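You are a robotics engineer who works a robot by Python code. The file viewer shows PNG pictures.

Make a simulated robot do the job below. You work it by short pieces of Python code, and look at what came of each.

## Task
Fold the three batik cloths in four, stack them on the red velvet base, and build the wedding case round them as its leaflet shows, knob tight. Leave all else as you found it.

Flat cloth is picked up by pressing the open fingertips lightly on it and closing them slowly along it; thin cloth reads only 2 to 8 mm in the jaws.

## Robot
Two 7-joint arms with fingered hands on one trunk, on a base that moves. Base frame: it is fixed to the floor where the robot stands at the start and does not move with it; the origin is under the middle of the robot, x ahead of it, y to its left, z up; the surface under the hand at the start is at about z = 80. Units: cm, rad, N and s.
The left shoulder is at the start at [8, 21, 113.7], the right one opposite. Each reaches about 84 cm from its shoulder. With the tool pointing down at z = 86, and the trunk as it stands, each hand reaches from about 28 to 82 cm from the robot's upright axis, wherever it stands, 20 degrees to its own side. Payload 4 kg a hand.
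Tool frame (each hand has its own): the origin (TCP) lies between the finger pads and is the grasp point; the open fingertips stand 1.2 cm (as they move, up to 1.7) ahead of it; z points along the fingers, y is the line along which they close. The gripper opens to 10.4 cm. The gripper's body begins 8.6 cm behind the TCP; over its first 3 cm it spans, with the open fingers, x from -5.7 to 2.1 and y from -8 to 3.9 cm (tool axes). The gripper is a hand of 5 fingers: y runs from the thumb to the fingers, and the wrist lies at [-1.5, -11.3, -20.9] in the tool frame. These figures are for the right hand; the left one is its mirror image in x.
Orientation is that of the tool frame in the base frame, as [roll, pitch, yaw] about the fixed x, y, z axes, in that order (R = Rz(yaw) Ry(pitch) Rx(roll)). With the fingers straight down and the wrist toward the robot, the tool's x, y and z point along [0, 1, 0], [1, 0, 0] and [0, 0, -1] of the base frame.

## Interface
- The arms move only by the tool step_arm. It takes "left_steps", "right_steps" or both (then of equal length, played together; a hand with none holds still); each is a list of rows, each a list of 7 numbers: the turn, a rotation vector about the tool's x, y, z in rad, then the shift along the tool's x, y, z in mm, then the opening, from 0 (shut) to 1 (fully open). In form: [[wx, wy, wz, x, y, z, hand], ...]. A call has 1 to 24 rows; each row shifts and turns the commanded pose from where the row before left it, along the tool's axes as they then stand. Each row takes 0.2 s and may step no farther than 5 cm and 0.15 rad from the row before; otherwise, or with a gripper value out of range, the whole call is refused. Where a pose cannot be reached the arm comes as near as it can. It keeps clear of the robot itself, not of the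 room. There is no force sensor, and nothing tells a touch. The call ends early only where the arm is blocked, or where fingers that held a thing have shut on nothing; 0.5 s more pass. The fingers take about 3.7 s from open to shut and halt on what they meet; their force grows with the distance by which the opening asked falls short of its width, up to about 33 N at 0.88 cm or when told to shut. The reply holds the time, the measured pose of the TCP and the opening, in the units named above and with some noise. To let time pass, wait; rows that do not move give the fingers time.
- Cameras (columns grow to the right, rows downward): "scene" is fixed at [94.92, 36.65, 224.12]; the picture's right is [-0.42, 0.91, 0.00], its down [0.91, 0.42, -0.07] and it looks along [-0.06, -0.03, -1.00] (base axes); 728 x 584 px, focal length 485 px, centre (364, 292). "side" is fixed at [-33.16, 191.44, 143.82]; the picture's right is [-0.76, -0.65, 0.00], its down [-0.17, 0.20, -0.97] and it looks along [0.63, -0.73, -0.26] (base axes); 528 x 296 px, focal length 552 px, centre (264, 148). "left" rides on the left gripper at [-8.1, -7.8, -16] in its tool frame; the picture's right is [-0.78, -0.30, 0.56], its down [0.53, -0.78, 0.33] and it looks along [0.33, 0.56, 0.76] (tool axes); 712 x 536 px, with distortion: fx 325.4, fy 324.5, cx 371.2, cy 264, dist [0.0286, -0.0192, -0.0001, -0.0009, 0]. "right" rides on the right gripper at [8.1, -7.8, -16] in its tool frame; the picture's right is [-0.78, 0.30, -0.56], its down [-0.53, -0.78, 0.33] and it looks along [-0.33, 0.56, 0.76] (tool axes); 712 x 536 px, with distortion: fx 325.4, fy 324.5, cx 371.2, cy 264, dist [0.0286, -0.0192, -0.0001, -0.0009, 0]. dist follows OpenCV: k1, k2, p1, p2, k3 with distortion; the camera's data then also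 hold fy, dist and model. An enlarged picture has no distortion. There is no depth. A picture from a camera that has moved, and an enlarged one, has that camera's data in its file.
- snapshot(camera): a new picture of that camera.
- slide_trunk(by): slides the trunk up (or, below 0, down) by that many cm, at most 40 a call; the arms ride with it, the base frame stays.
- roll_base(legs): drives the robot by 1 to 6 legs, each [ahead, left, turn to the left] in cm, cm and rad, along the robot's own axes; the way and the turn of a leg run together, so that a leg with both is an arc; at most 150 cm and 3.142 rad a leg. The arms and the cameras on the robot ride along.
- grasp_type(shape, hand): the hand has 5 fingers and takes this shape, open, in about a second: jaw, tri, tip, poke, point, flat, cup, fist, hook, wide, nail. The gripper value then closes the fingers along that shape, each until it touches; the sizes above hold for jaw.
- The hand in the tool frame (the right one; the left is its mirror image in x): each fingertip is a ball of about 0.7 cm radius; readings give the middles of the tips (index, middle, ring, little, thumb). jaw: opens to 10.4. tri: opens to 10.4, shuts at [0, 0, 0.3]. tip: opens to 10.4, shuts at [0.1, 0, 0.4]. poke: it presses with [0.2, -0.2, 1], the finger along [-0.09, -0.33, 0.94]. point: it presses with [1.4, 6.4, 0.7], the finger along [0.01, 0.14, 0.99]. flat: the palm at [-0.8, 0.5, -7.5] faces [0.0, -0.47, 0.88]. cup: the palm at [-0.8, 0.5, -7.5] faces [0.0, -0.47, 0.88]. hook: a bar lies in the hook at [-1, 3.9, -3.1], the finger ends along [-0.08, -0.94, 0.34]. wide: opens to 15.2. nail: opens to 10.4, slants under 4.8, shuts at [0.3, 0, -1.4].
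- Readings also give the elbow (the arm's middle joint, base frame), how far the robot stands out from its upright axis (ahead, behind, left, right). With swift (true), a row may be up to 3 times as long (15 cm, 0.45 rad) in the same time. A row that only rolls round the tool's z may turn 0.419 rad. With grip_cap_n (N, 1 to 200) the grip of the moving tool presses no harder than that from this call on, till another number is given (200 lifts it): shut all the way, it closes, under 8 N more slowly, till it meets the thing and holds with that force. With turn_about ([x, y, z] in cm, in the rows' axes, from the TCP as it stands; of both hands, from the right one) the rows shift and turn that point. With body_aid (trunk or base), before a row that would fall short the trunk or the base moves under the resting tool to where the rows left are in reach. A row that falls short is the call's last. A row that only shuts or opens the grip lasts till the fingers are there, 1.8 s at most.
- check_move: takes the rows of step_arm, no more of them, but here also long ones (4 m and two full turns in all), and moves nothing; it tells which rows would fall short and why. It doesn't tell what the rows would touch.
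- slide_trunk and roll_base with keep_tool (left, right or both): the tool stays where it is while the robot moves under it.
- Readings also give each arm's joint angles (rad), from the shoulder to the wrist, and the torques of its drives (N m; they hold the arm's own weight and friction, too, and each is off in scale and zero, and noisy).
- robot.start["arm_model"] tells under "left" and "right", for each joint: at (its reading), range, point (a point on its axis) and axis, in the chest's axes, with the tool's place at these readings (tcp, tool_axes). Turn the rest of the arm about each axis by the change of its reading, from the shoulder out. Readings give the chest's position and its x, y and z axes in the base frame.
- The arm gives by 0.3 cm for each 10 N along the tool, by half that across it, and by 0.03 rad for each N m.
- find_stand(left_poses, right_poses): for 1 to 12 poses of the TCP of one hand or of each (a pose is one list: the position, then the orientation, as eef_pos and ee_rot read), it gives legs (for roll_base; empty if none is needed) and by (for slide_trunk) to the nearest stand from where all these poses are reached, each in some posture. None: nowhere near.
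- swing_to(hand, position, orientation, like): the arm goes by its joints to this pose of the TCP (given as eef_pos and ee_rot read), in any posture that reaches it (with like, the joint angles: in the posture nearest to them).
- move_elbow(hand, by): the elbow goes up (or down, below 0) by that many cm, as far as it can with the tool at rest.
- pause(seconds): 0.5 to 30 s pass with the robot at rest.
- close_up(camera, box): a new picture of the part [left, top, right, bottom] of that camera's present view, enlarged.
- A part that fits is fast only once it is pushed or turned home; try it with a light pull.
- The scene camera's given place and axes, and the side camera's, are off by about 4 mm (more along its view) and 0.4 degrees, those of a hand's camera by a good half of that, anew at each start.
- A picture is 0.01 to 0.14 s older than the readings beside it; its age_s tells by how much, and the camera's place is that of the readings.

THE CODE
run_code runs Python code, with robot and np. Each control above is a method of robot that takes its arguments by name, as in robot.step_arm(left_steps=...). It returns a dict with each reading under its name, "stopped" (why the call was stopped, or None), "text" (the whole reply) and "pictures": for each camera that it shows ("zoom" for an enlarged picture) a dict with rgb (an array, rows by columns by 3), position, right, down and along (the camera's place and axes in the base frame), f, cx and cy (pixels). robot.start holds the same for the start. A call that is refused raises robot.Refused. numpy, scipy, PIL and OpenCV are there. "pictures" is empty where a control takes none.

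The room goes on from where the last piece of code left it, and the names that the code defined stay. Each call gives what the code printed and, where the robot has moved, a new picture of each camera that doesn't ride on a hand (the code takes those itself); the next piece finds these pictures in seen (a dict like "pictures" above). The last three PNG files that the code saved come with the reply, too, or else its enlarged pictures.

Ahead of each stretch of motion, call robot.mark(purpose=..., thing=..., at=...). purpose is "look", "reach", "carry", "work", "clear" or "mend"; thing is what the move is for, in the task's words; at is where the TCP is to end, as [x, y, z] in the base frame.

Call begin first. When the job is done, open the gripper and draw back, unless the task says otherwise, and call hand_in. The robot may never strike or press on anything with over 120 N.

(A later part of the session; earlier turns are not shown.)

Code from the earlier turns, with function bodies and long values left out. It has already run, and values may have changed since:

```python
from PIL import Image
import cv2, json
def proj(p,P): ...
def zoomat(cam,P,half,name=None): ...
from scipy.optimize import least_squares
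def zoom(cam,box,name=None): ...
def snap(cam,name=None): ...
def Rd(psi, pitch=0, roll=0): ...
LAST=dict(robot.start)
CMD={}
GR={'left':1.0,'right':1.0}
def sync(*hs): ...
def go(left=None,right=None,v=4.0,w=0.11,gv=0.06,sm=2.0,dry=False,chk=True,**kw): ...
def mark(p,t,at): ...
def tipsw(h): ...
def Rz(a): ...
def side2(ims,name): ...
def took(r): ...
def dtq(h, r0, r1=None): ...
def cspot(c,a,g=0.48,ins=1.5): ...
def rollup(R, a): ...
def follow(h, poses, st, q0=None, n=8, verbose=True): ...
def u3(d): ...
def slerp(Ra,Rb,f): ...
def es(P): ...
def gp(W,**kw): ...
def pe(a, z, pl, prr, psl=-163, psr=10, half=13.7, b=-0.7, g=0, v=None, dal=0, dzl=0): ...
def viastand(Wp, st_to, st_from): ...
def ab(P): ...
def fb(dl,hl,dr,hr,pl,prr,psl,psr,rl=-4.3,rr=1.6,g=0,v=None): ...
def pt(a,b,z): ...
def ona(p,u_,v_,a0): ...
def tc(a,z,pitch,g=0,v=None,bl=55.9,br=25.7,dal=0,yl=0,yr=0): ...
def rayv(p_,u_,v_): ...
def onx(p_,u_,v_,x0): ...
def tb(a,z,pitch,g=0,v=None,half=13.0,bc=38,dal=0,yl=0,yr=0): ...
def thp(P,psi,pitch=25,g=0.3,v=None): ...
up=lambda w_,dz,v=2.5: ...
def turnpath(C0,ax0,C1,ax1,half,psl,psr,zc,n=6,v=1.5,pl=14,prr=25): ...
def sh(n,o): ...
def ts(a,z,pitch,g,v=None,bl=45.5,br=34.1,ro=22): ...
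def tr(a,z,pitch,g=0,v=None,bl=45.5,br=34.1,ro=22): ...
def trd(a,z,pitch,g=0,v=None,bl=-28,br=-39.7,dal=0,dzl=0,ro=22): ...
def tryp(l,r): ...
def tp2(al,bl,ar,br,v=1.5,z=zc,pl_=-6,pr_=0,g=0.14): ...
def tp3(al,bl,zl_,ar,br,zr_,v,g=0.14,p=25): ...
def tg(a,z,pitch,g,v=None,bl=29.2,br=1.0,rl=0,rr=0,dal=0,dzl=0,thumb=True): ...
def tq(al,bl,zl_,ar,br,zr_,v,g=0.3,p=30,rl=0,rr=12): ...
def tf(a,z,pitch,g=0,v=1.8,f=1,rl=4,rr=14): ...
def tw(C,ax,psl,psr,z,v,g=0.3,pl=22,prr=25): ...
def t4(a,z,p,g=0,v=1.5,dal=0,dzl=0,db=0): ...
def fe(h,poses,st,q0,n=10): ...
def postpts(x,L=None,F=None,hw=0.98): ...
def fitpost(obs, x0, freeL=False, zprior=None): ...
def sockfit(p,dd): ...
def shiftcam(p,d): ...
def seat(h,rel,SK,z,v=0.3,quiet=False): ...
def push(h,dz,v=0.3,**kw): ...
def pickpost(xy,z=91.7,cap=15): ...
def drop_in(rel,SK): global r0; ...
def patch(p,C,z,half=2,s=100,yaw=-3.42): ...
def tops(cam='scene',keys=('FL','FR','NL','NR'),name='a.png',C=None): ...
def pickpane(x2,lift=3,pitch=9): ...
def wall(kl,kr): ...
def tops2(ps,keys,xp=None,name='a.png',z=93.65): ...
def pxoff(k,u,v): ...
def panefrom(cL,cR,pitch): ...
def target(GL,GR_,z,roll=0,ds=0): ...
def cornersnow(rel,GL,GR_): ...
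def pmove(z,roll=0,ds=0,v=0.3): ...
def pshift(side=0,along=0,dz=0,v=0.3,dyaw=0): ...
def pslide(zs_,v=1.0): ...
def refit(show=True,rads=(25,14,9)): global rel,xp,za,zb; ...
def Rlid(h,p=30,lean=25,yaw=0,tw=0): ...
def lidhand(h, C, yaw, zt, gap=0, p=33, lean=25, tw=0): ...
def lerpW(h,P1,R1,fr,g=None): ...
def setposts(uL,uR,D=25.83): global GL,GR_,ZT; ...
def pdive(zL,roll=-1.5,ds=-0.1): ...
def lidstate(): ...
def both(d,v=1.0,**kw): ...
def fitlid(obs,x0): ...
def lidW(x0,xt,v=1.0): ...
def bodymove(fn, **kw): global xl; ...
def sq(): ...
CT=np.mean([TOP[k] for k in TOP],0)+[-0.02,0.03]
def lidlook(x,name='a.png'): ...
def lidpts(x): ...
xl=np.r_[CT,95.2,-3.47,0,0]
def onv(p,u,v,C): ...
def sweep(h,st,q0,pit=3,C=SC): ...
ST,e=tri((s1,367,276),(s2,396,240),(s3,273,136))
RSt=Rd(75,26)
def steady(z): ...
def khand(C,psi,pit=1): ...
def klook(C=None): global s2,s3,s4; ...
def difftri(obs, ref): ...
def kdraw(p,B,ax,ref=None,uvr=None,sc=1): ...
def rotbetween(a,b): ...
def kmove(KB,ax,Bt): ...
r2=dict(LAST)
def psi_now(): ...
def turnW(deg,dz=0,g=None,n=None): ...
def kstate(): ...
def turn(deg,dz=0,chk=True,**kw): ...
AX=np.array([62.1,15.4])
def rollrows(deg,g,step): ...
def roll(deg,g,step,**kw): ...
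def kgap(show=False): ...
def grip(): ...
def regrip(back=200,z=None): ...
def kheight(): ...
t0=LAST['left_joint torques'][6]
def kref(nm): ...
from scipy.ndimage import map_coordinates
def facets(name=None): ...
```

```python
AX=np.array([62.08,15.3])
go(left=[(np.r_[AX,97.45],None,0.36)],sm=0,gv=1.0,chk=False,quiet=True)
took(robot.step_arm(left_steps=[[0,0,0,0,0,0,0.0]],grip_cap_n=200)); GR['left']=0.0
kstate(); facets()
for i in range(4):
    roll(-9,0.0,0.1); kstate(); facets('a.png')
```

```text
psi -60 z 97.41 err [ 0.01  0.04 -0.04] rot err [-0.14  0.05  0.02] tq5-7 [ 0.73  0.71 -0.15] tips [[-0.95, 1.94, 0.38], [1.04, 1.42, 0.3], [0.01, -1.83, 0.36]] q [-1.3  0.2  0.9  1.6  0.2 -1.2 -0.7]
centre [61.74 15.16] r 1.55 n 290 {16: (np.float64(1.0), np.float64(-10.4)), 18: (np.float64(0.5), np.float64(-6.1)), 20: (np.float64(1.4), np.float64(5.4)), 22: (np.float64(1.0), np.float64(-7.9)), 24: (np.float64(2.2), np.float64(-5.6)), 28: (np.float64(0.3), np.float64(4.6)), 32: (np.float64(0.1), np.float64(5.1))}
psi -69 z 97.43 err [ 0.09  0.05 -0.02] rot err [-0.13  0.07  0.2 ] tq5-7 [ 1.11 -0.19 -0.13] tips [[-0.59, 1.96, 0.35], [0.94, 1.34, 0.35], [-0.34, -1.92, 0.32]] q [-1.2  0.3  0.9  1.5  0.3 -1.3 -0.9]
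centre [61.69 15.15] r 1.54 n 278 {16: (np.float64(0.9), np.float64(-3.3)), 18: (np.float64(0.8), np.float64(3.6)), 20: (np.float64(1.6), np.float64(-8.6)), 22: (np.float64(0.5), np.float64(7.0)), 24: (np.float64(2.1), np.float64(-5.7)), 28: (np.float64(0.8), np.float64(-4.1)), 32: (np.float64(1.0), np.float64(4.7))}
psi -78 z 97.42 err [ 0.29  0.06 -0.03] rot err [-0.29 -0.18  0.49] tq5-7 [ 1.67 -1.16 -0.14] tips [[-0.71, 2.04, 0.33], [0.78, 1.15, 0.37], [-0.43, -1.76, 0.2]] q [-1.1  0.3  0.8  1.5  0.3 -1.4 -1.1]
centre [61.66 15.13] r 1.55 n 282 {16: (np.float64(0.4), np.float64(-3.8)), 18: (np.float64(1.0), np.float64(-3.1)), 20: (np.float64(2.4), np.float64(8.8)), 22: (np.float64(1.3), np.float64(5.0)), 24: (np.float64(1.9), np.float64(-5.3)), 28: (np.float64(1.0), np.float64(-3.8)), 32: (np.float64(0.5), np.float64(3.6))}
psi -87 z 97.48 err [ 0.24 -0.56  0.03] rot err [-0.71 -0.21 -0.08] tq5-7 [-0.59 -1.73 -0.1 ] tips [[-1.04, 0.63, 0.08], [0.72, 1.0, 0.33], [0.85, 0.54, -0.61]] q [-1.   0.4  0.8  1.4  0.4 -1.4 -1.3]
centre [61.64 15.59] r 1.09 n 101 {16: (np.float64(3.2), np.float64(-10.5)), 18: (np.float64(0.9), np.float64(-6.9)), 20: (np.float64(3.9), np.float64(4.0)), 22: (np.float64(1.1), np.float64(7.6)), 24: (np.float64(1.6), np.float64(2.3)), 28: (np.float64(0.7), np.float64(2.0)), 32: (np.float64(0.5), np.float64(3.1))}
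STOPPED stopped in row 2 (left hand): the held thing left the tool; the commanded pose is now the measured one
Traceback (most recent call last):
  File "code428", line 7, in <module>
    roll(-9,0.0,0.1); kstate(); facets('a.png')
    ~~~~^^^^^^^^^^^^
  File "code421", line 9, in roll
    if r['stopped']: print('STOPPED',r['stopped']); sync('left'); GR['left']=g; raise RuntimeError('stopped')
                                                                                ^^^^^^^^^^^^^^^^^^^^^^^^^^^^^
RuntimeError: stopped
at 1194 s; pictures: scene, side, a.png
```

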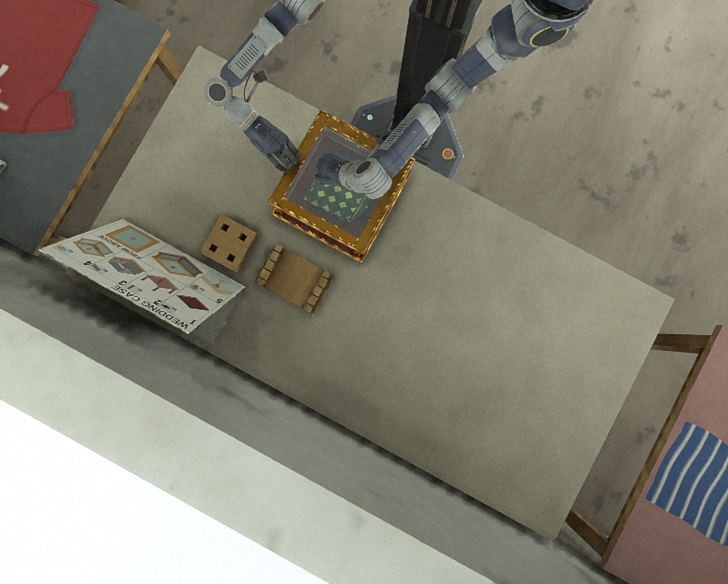

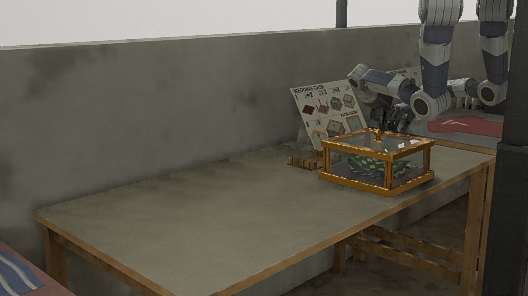

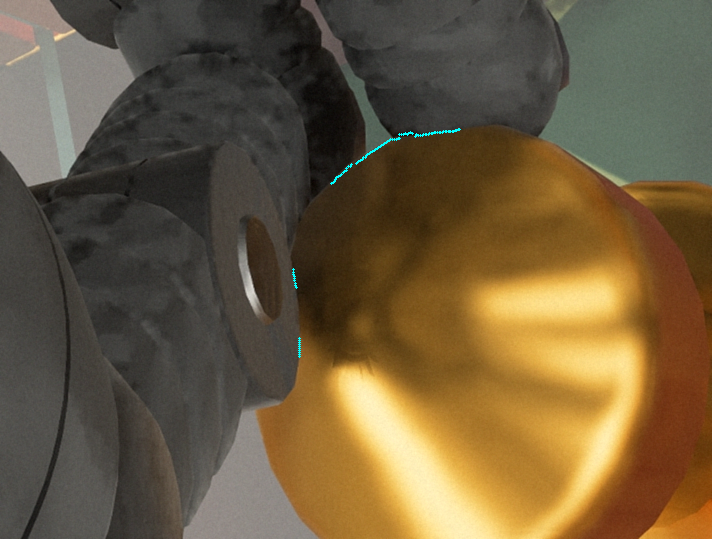

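```python
kstate(); klook(ST+[0,0,1.0]); Z=lidlook(xl,'c.png'); print(dtq('right',r2))
```

```text
psi -96 z 97.81 err [0. 0. 0.] rot err [0. 0. 0.] tq5-7 [-0.37 -0.27 -0.26] tips [[-0.77, 0.27, 0.28], [0.95, 1.08, 0.71], [0.51, 0.86, -0.53]] q [-1.   0.4  0.7  1.3  0.4 -1.5 -1.4]
[-0.93 -0.68 -3.72]
at 1194 s; pictures: a.png, b.png, c.png
```

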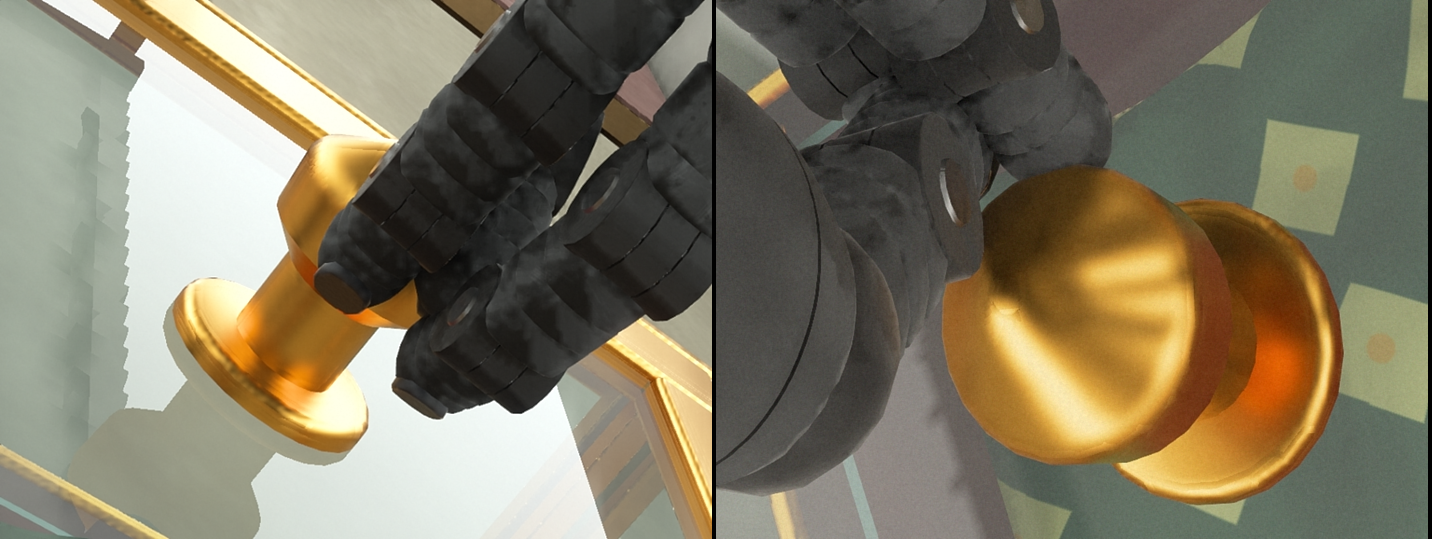

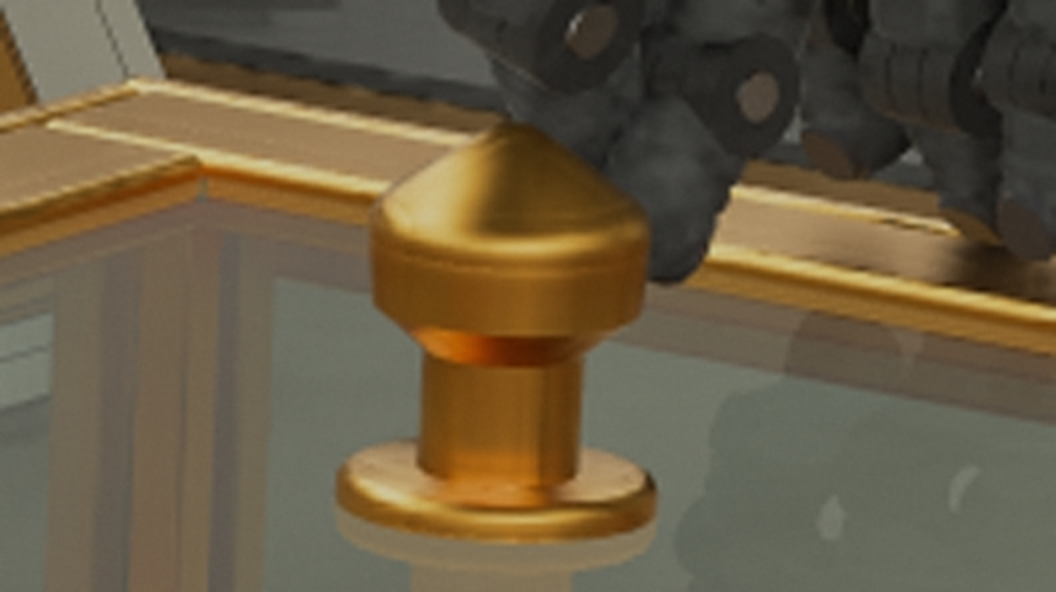

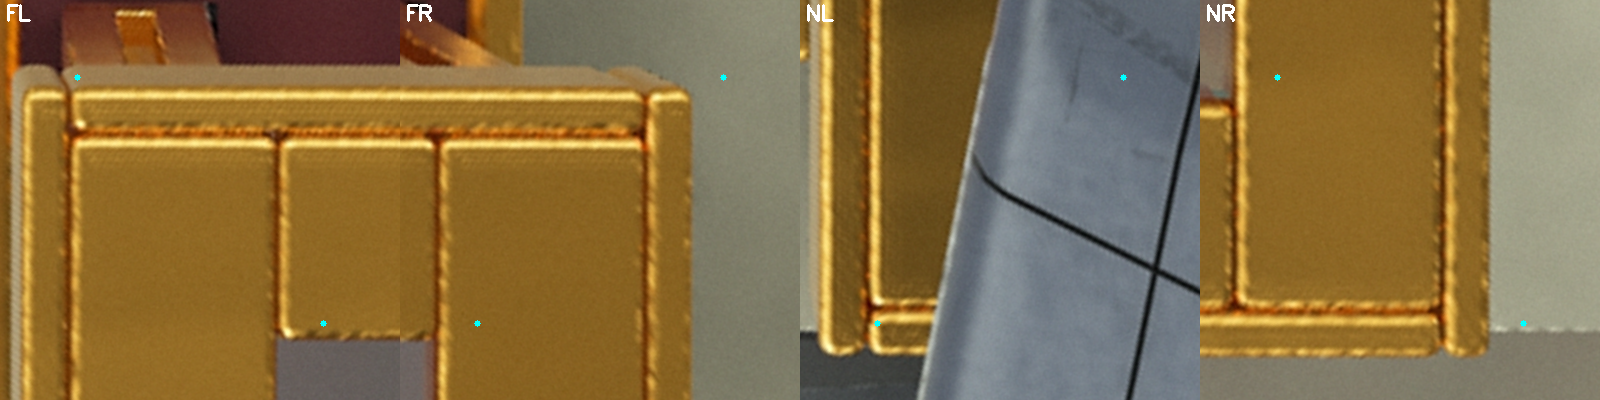

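```python
mark('mend','knob',[62,15.6,97.2])
P,T=CMD['left']
go(left=[(P+[0,-0.4,0.8],T,0.0,1.0),(P+[0,-0.2,2.6],Rz(8)@T,0.05,1.5),(np.array([62,15.6,100.3]),Rd(-45,0),0.5),(np.array([62,15.6,100]),Rd(-15,0),0.5)],sm=0.5,w=0.14,gv=0.08,tips=True)
Z=lidlook(xl,'c.png'); facets('a.png')
```

```text
l t1197 [62.07 15.94 99.87] ypr [-14.71  -0.21   0.  ] err [ 0.07  0.34 -0.13] w 5.04 q [-1.5  0.2  0.8  1.7 -0.4 -1.2  0.5]
   tips [-0.89, 3.18, 0.33] [0.95, 3.41, 0.35] [-0.01, -3.4, 0.32]
centre [61.88 15.58] r 1.56 n 300 {16: (np.float64(0.3), np.float64(7.6)), 18: (np.float64(0.7), np.float64(1.2)), 20: (np.float64(0.7), np.float64(-4.7)), 22: (np.float64(0.3), np.float64(6.5)), 24: (np.float64(2.5), np.float64(-5.8)), 28: (np.float64(0.2), np.float64(-6.1)), 32: (np.float64(0.3), np.float64(-1.5))}
at 1197 s; pictures: scene, side, c.png, a.png
```

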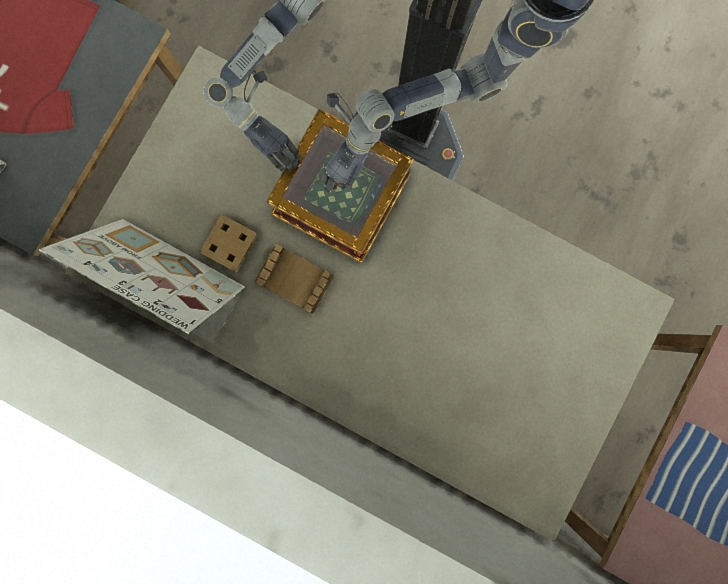

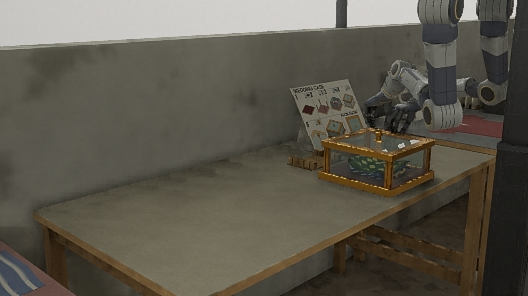

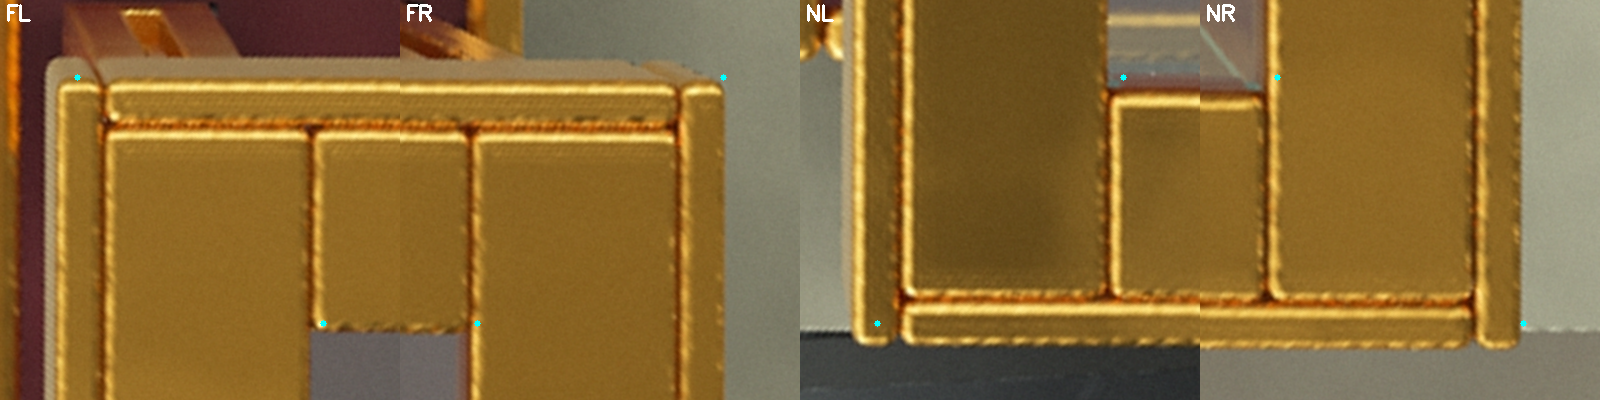

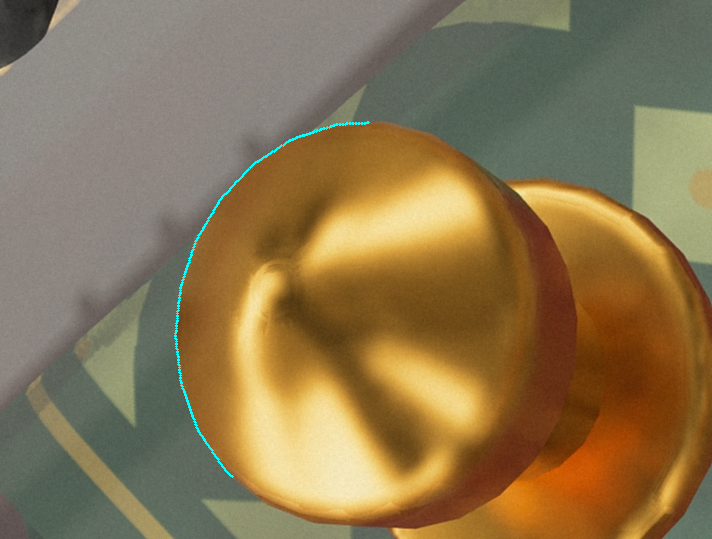

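```python
sync('left'); AX=np.array([62.0,15.4]); mark('work','knob',[62,15.4,97.2])
go(left=[(np.r_[AX,97.22],Rd(-15,0),0.4,1.0)],sm=0,gv=0.05,chk=False,quiet=True)
took(robot.step_arm(left_steps=[[0,0,0,0,0,0,0.0]],grip_cap_n=200)); GR['left']=0.0
kstate(); facets()
for d in(-20,-12):
    roll(d,0.0,0.1); kstate(); facets()
    if LAST['left_fingertips'][4][2]<0.0: break
klook(ST+[0,0,1.0])
```

```text
psi -15 z 97.21 err [ 0.02  0.04 -0.01] rot err [ 0.47  0.21 -0.11] tq5-7 [-0.42  1.07 -0.06] tips [[-0.82, 1.91, 0.43], [0.91, 1.87, 0.41], [-0.03, -1.75, 0.33]] q [-1.5  0.2  0.8  1.6 -0.4 -1.1  0.5]
centre [62.22 15.52] r 1.54 n 299 {16: (np.float64(0.6), np.float64(-10.9)), 18: (np.float64(1.2), np.float64(2.6)), 20: (np.float64(0.9), np.float64(-2.9)), 22: (np.float64(0.7), np.float64(4.6)), 24: (np.float64(2.5), np.float64(-4.6)), 28: (np.float64(0.2), np.float64(-2.5)), 32: (np.float64(0.3), np.float64(2.0))}
psi -35 z 97.23 err [0.04 0.04 0.01] rot err [0.31 0.24 0.29] tq5-7 [ 0.31  1.32 -0.24] tips [[-0.66, 2.03, 0.39], [1.11, 1.71, 0.32], [-0.65, -1.62, 0.23]] q [-1.4  0.1  0.8  1.6 -0.1 -1.1  0. ]
centre [62.16 15.33] r 1.54 n 280 {16: (np.float64(0.6), np.float64(-9.3)), 18: (np.float64(1.1), np.float64(6.9)), 20: (np.float64(0.5), np.float64(3.2)), 22: (np.float64(1.7), np.float64(3.8)), 24: (np.float64(2.0), np.float64(7.2)), 28: (np.float64(0.8), np.float64(-1.8)), 32: (np.float64(1.0), np.float64(-5.2))}
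psi -47 z 97.24 err [0.13 0.14 0.02] rot err [0.35 0.18 1.  ] tq5-7 [ 1.14  0.91 -0.42] tips [[-0.66, 2.03, 0.39], [1.1, 1.42, 0.29], [-0.88, -1.64, 0.23]] q [-1.3  0.2  0.8  1.6  0.1 -1.1 -0.3]
centre [62.21 15.42] r 1.54 n 285 {16: (np.float64(0.4), np.float64(-1.1)), 18: (np.float64(1.0), np.float64(-9.7)), 20: (np.float64(1.4), np.float64(-0.9)), 22: (np.float64(1.2), np.float64(6.7)), 24: (np.float64(2.1), np.float64(7.2)), 28: (np.float64(0.4), np.float64(-4.5)), 32: (np.float64(0.9), np.float64(-5.4))}
at 1203 s; pictures: scene, side, a.png, b.png
```

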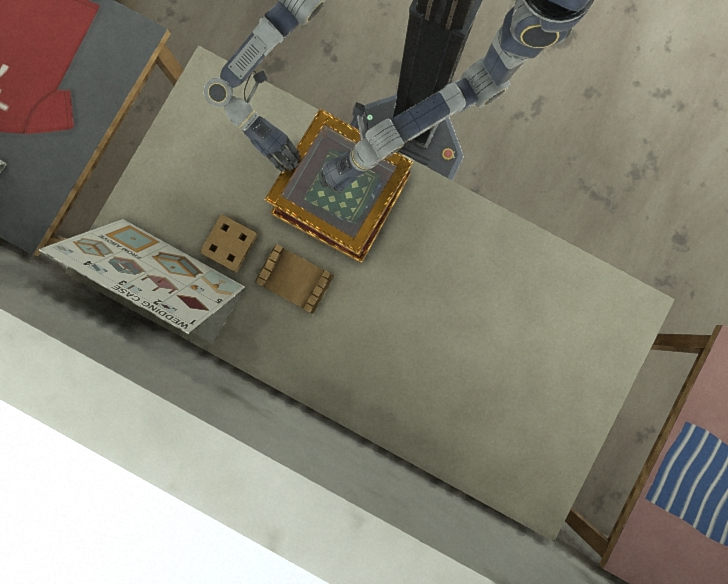

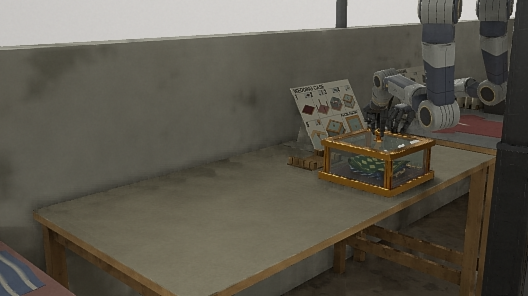

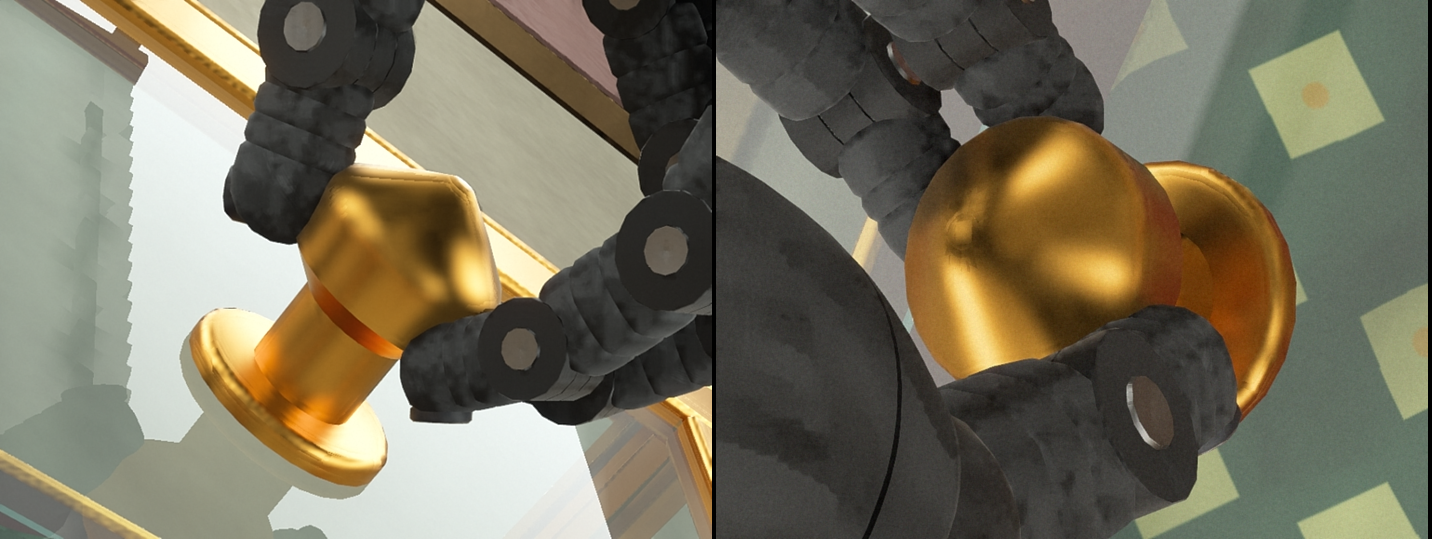

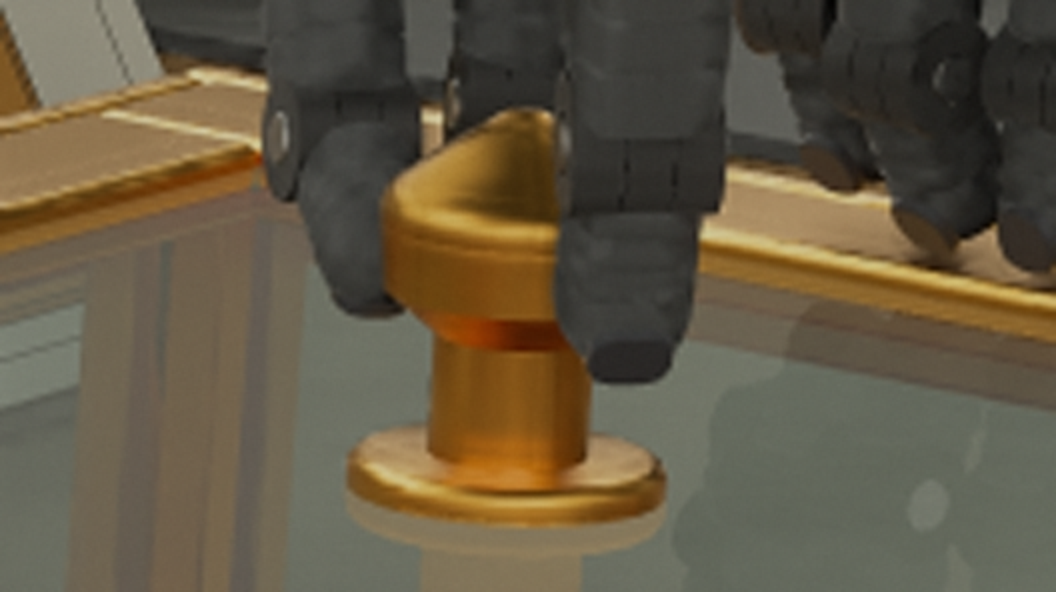

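```python
Z=lidlook(xl,'c.png')
mark('clear','knob',[60,30,108])
took(robot.step_arm(left_steps=[[0,0,0,0,0,0,0.5],[0,0,0,0,0,0,0.5]])); GR['left']=0.5
Pl,Tl=CMD['left']; Pr,Tr=CMD['right']
go(left=[(Pl+[0,0,4],Tl,0.55,1.5)],right=[(Pr+[0,-0.3,3],Tr,0.2,1.2)],sm=0,chk=False,tips=True)
facets(); Z=lidlook(xl,'a.png'); snap('side'); sd=zoomat('side',[62,15,90],70,'b.png')
```

```text
l t1207 [ 62.01  15.37 101.32] ypr [-46.91   0.38  -0.  ] err [ 0.01 -0.03  0.1 ] w 5.6 q [-1.3  0.2  0.8  1.7  0.  -1.2 -0.3]
   tips [-0.87, 3.59, 0.33] [0.89, 3.61, 0.44] [-0.02, -3.63, 0.3]
r t1207 [61.84  0.62 97.92] ypr [ 75.21 -26.62  -0.19] err [-0.01  0.17  0.34] w 2.0 q [ 1.4  0.3 -1.1  1.3  1.4 -1.6 -1.7]
   tips [0.62, 1.73, 0.39] [-1.08, 1.79, 0.38] [-0.12, -1.9, 0.25]
centre [61.86 15.3 ] r 1.56 n 300 {16: (np.float64(0.3), np.float64(0.8)), 18: (np.float64(0.6), np.float64(-9.3)), 20: (np.float64(0.9), np.float64(1.0)), 22: (np.float64(0.5), np.float64(-7.1)), 24: (np.float64(2.6), np.float64(-6.5)), 28: (np.float64(0.0), np.float64(5.2)), 32: (np.float64(0.3), np.float64(1.3))}
at 1207 s; pictures: scene, side, c.png, a.png, b.png
```

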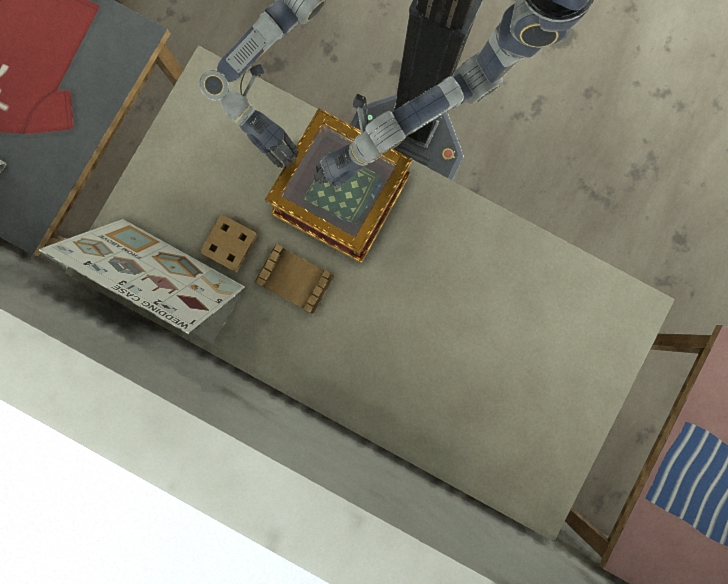

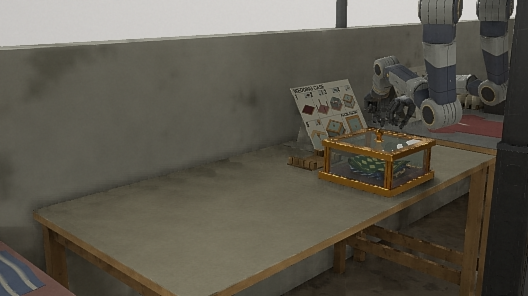

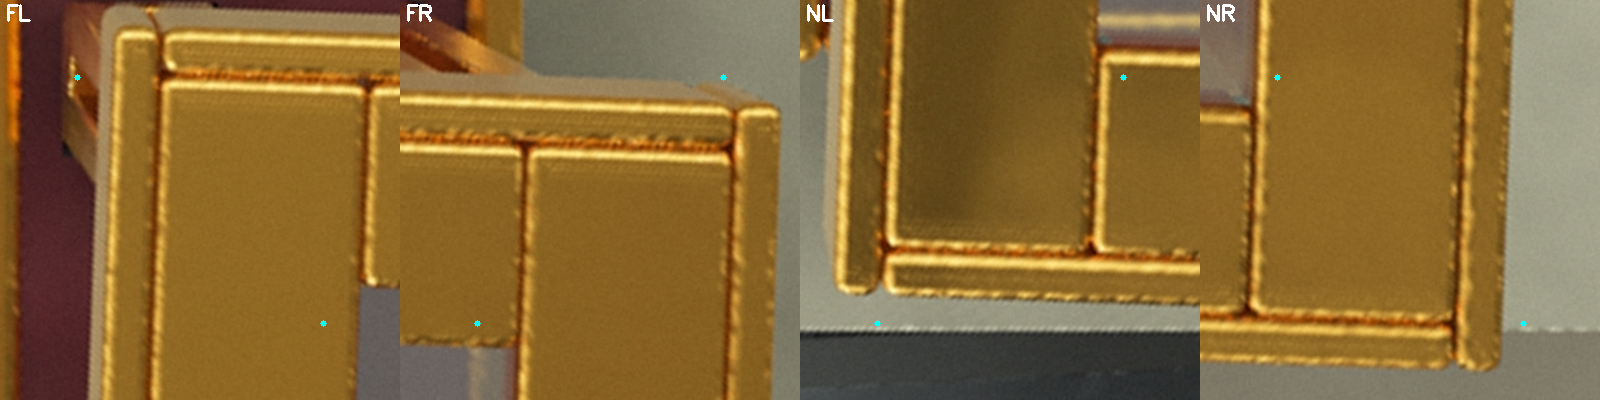

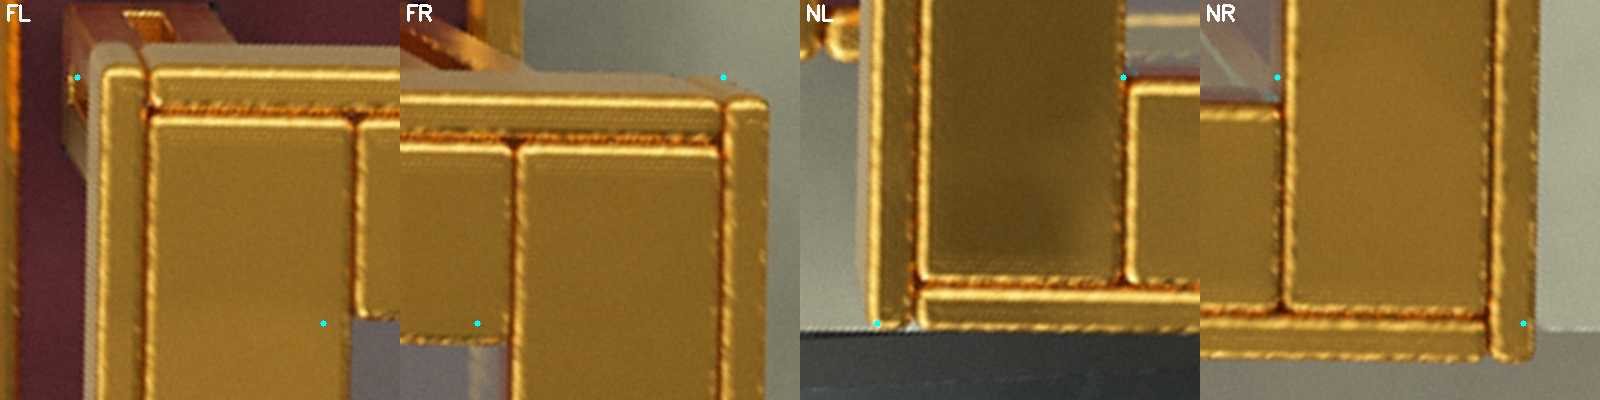

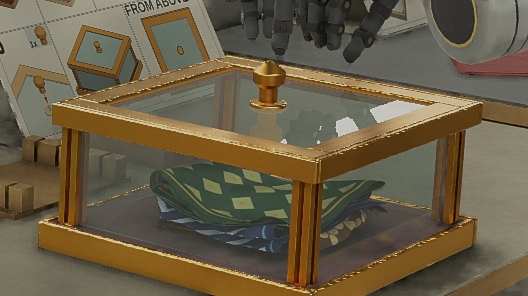

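```python
sync('right'); th_=np.array(LAST['right_fingertips'][4]); Rr=RSt
def thumbat(a,b,z): return np.r_[CT,z]+Rz(-3.45)@[a,b,0]-Rr@th_,Rr
mark('mend','lid',list(thumbat(10.5,-15.5,94.15)[0]))
Wr=[thumbat(10.5,-16.9,95.6)+(None,2),thumbat(10.5,-16.5,94.15)+(None,1),thumbat(10.5,-15.68,94.15)+(None,0.3)]
Wl=lerpW('left',[60,42,108],Rd(-15,10),[0.6,0.85,1.0],1.0)
Wl[0]=(Wl[0][0]+[0,0,1.5],)+Wl[0][1:]
go(left=Wl,right=Wr,sm=0.5)
print(np.round((tipsw('right')-np.r_[CT,0])@Rz(-3.45),2)); Z=lidlook(xl,'a.png')
```

```text
l t1210 [ 60.1   42.03 108.18] ypr [-15.11  -9.6    0.29] err [0.1  0.03 0.18] w 9.76 q [-1.  -0.6  0.9  2.3  0.4 -1.   0.1]
r t1210 [72.02  0.49 95.24] ypr [ 74.78 -25.59   0.  ] err [ 0.06 -0.04  0.03] w 2.24 q [ 0.9  0.6 -0.9  0.8  1.7 -1.4 -1.9]
[[ 10.51 -12.31  95.64]
 [ 12.18 -12.61  95.67]
 [ 13.71 -13.15  96.02]
 [ 15.19 -13.74  97.16]
 [ 10.4  -15.62  94.21]]
at 1212 s; pictures: scene, side, a.png
```

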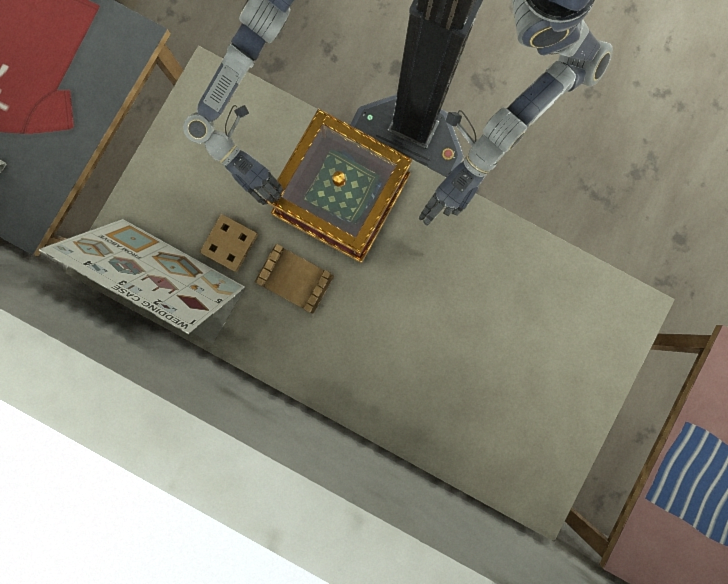

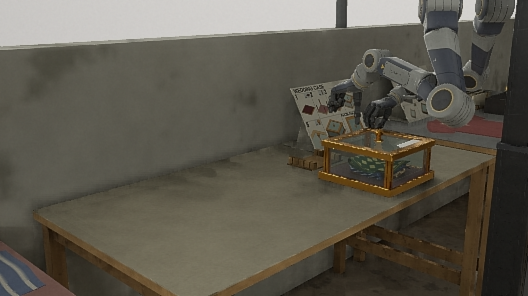

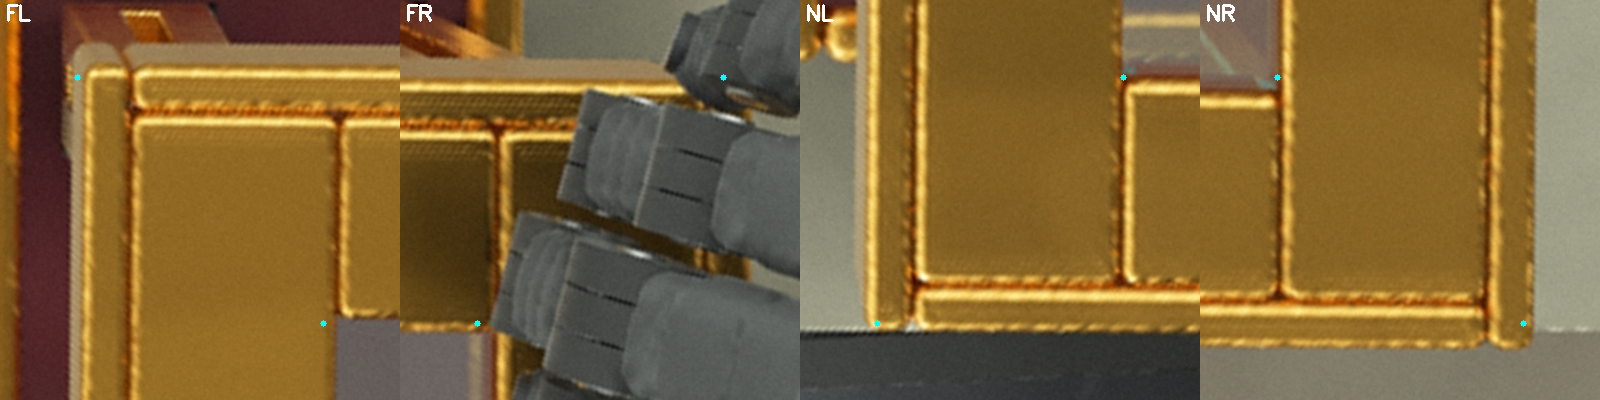

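```python
go(right=[thumbat(10.5,-15.45,94.15)+(None,0.2)],sm=0,chk=False,quiet=True)
mark('clear','lid',[60,-14,108])
go(right=[thumbat(10.5,-16.8,94.6)+(0.2,1),thumbat(9,-20,99)+(0.4,3),(np.array([60,-14,108.]),Rd(60,25),1.0)],sm=1)
Z=lidlook(xl,'a.png'); snap('side'); sd=zoomat('side',[62,15,90],65,'b.png'); snap('right','c.png')
```

```text
r t1219 [ 59.98 -14.03 108.14] ypr [ 60.11 -25.01   0.  ] err [-0.02 -0.03  0.14] w 9.64 q [ 1.6  0.6 -0.9  1.4  1.5 -1.8 -1.5]
at 1222 s; pictures: scene, side, a.png, b.png, c.png
```

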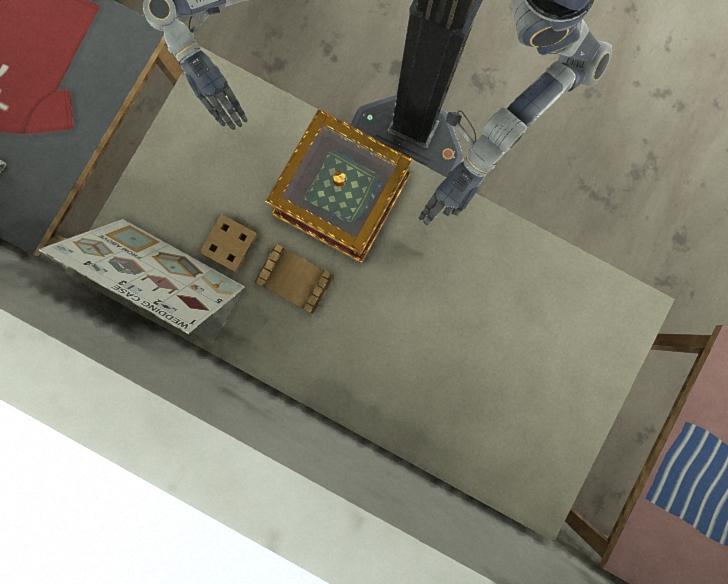

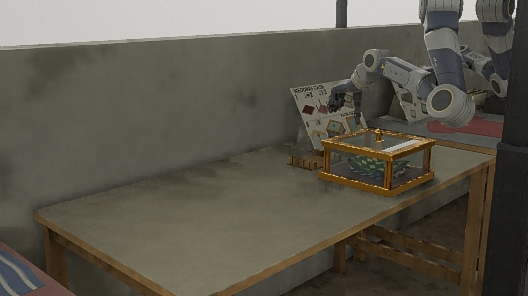

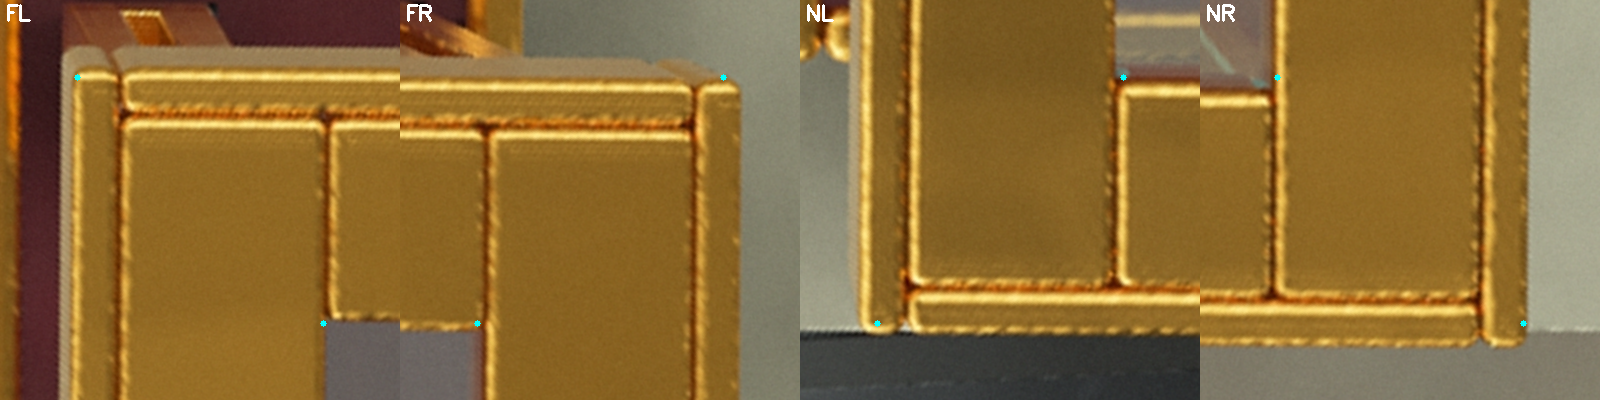

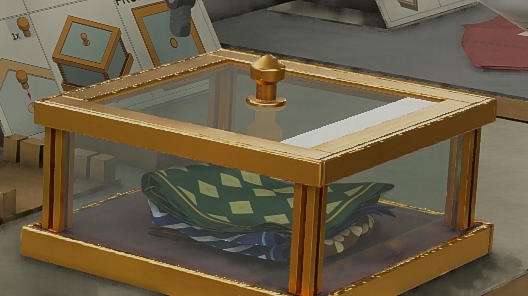

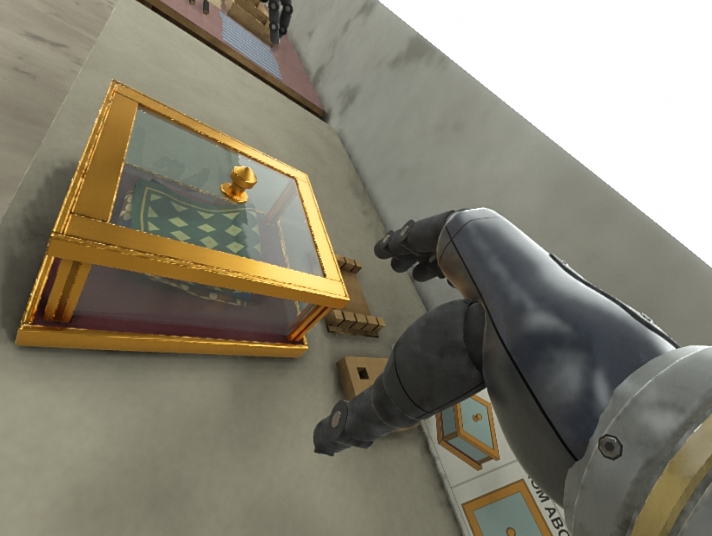

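```python
snap('scene'); z1=zoom('scene',[30,205,260,345]); Image.fromarray(z1['rgb'][::-1,::-1]).save('a.png')
z2=zoomat('scene',[62,15,90],95,'b.png')
snap('left'); snap('right'); a=zoomat('left',[62,15,88],230); b=zoomat('right',[62,15,88],200); side2([a['rgb'],b['rgb']],'c.png')
```

```text
at 1228 s; pictures: a.png, b.png, c.png
```

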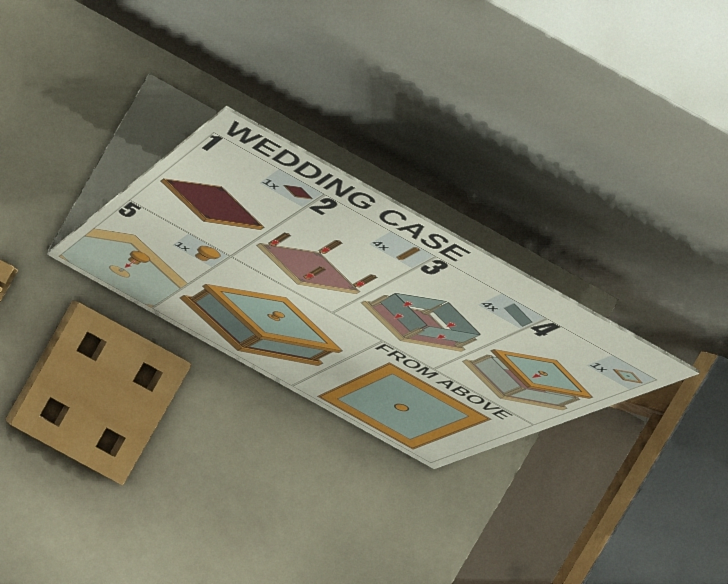

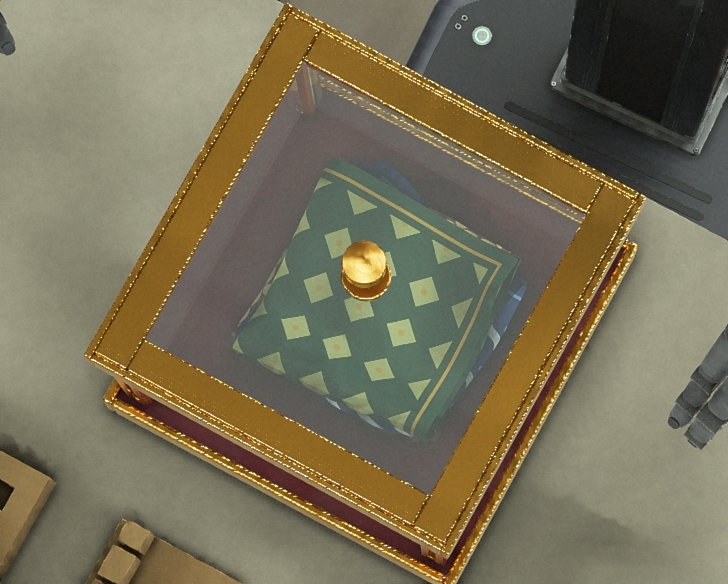

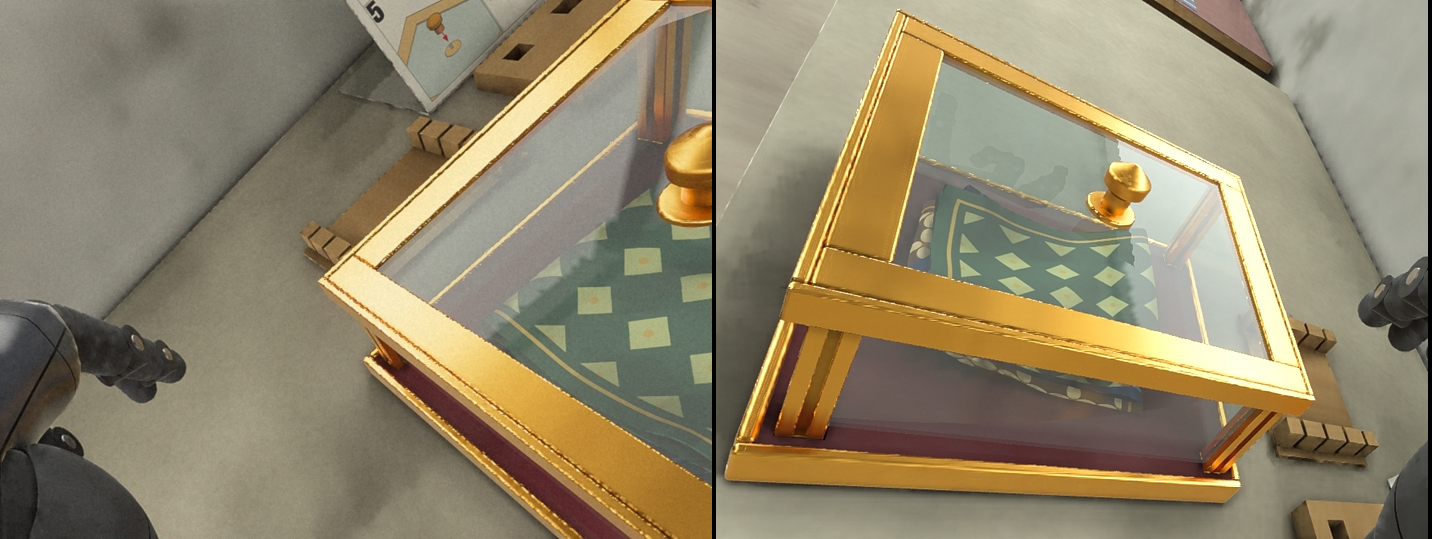

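Request:
hand_in()

```text
Handed in.
```

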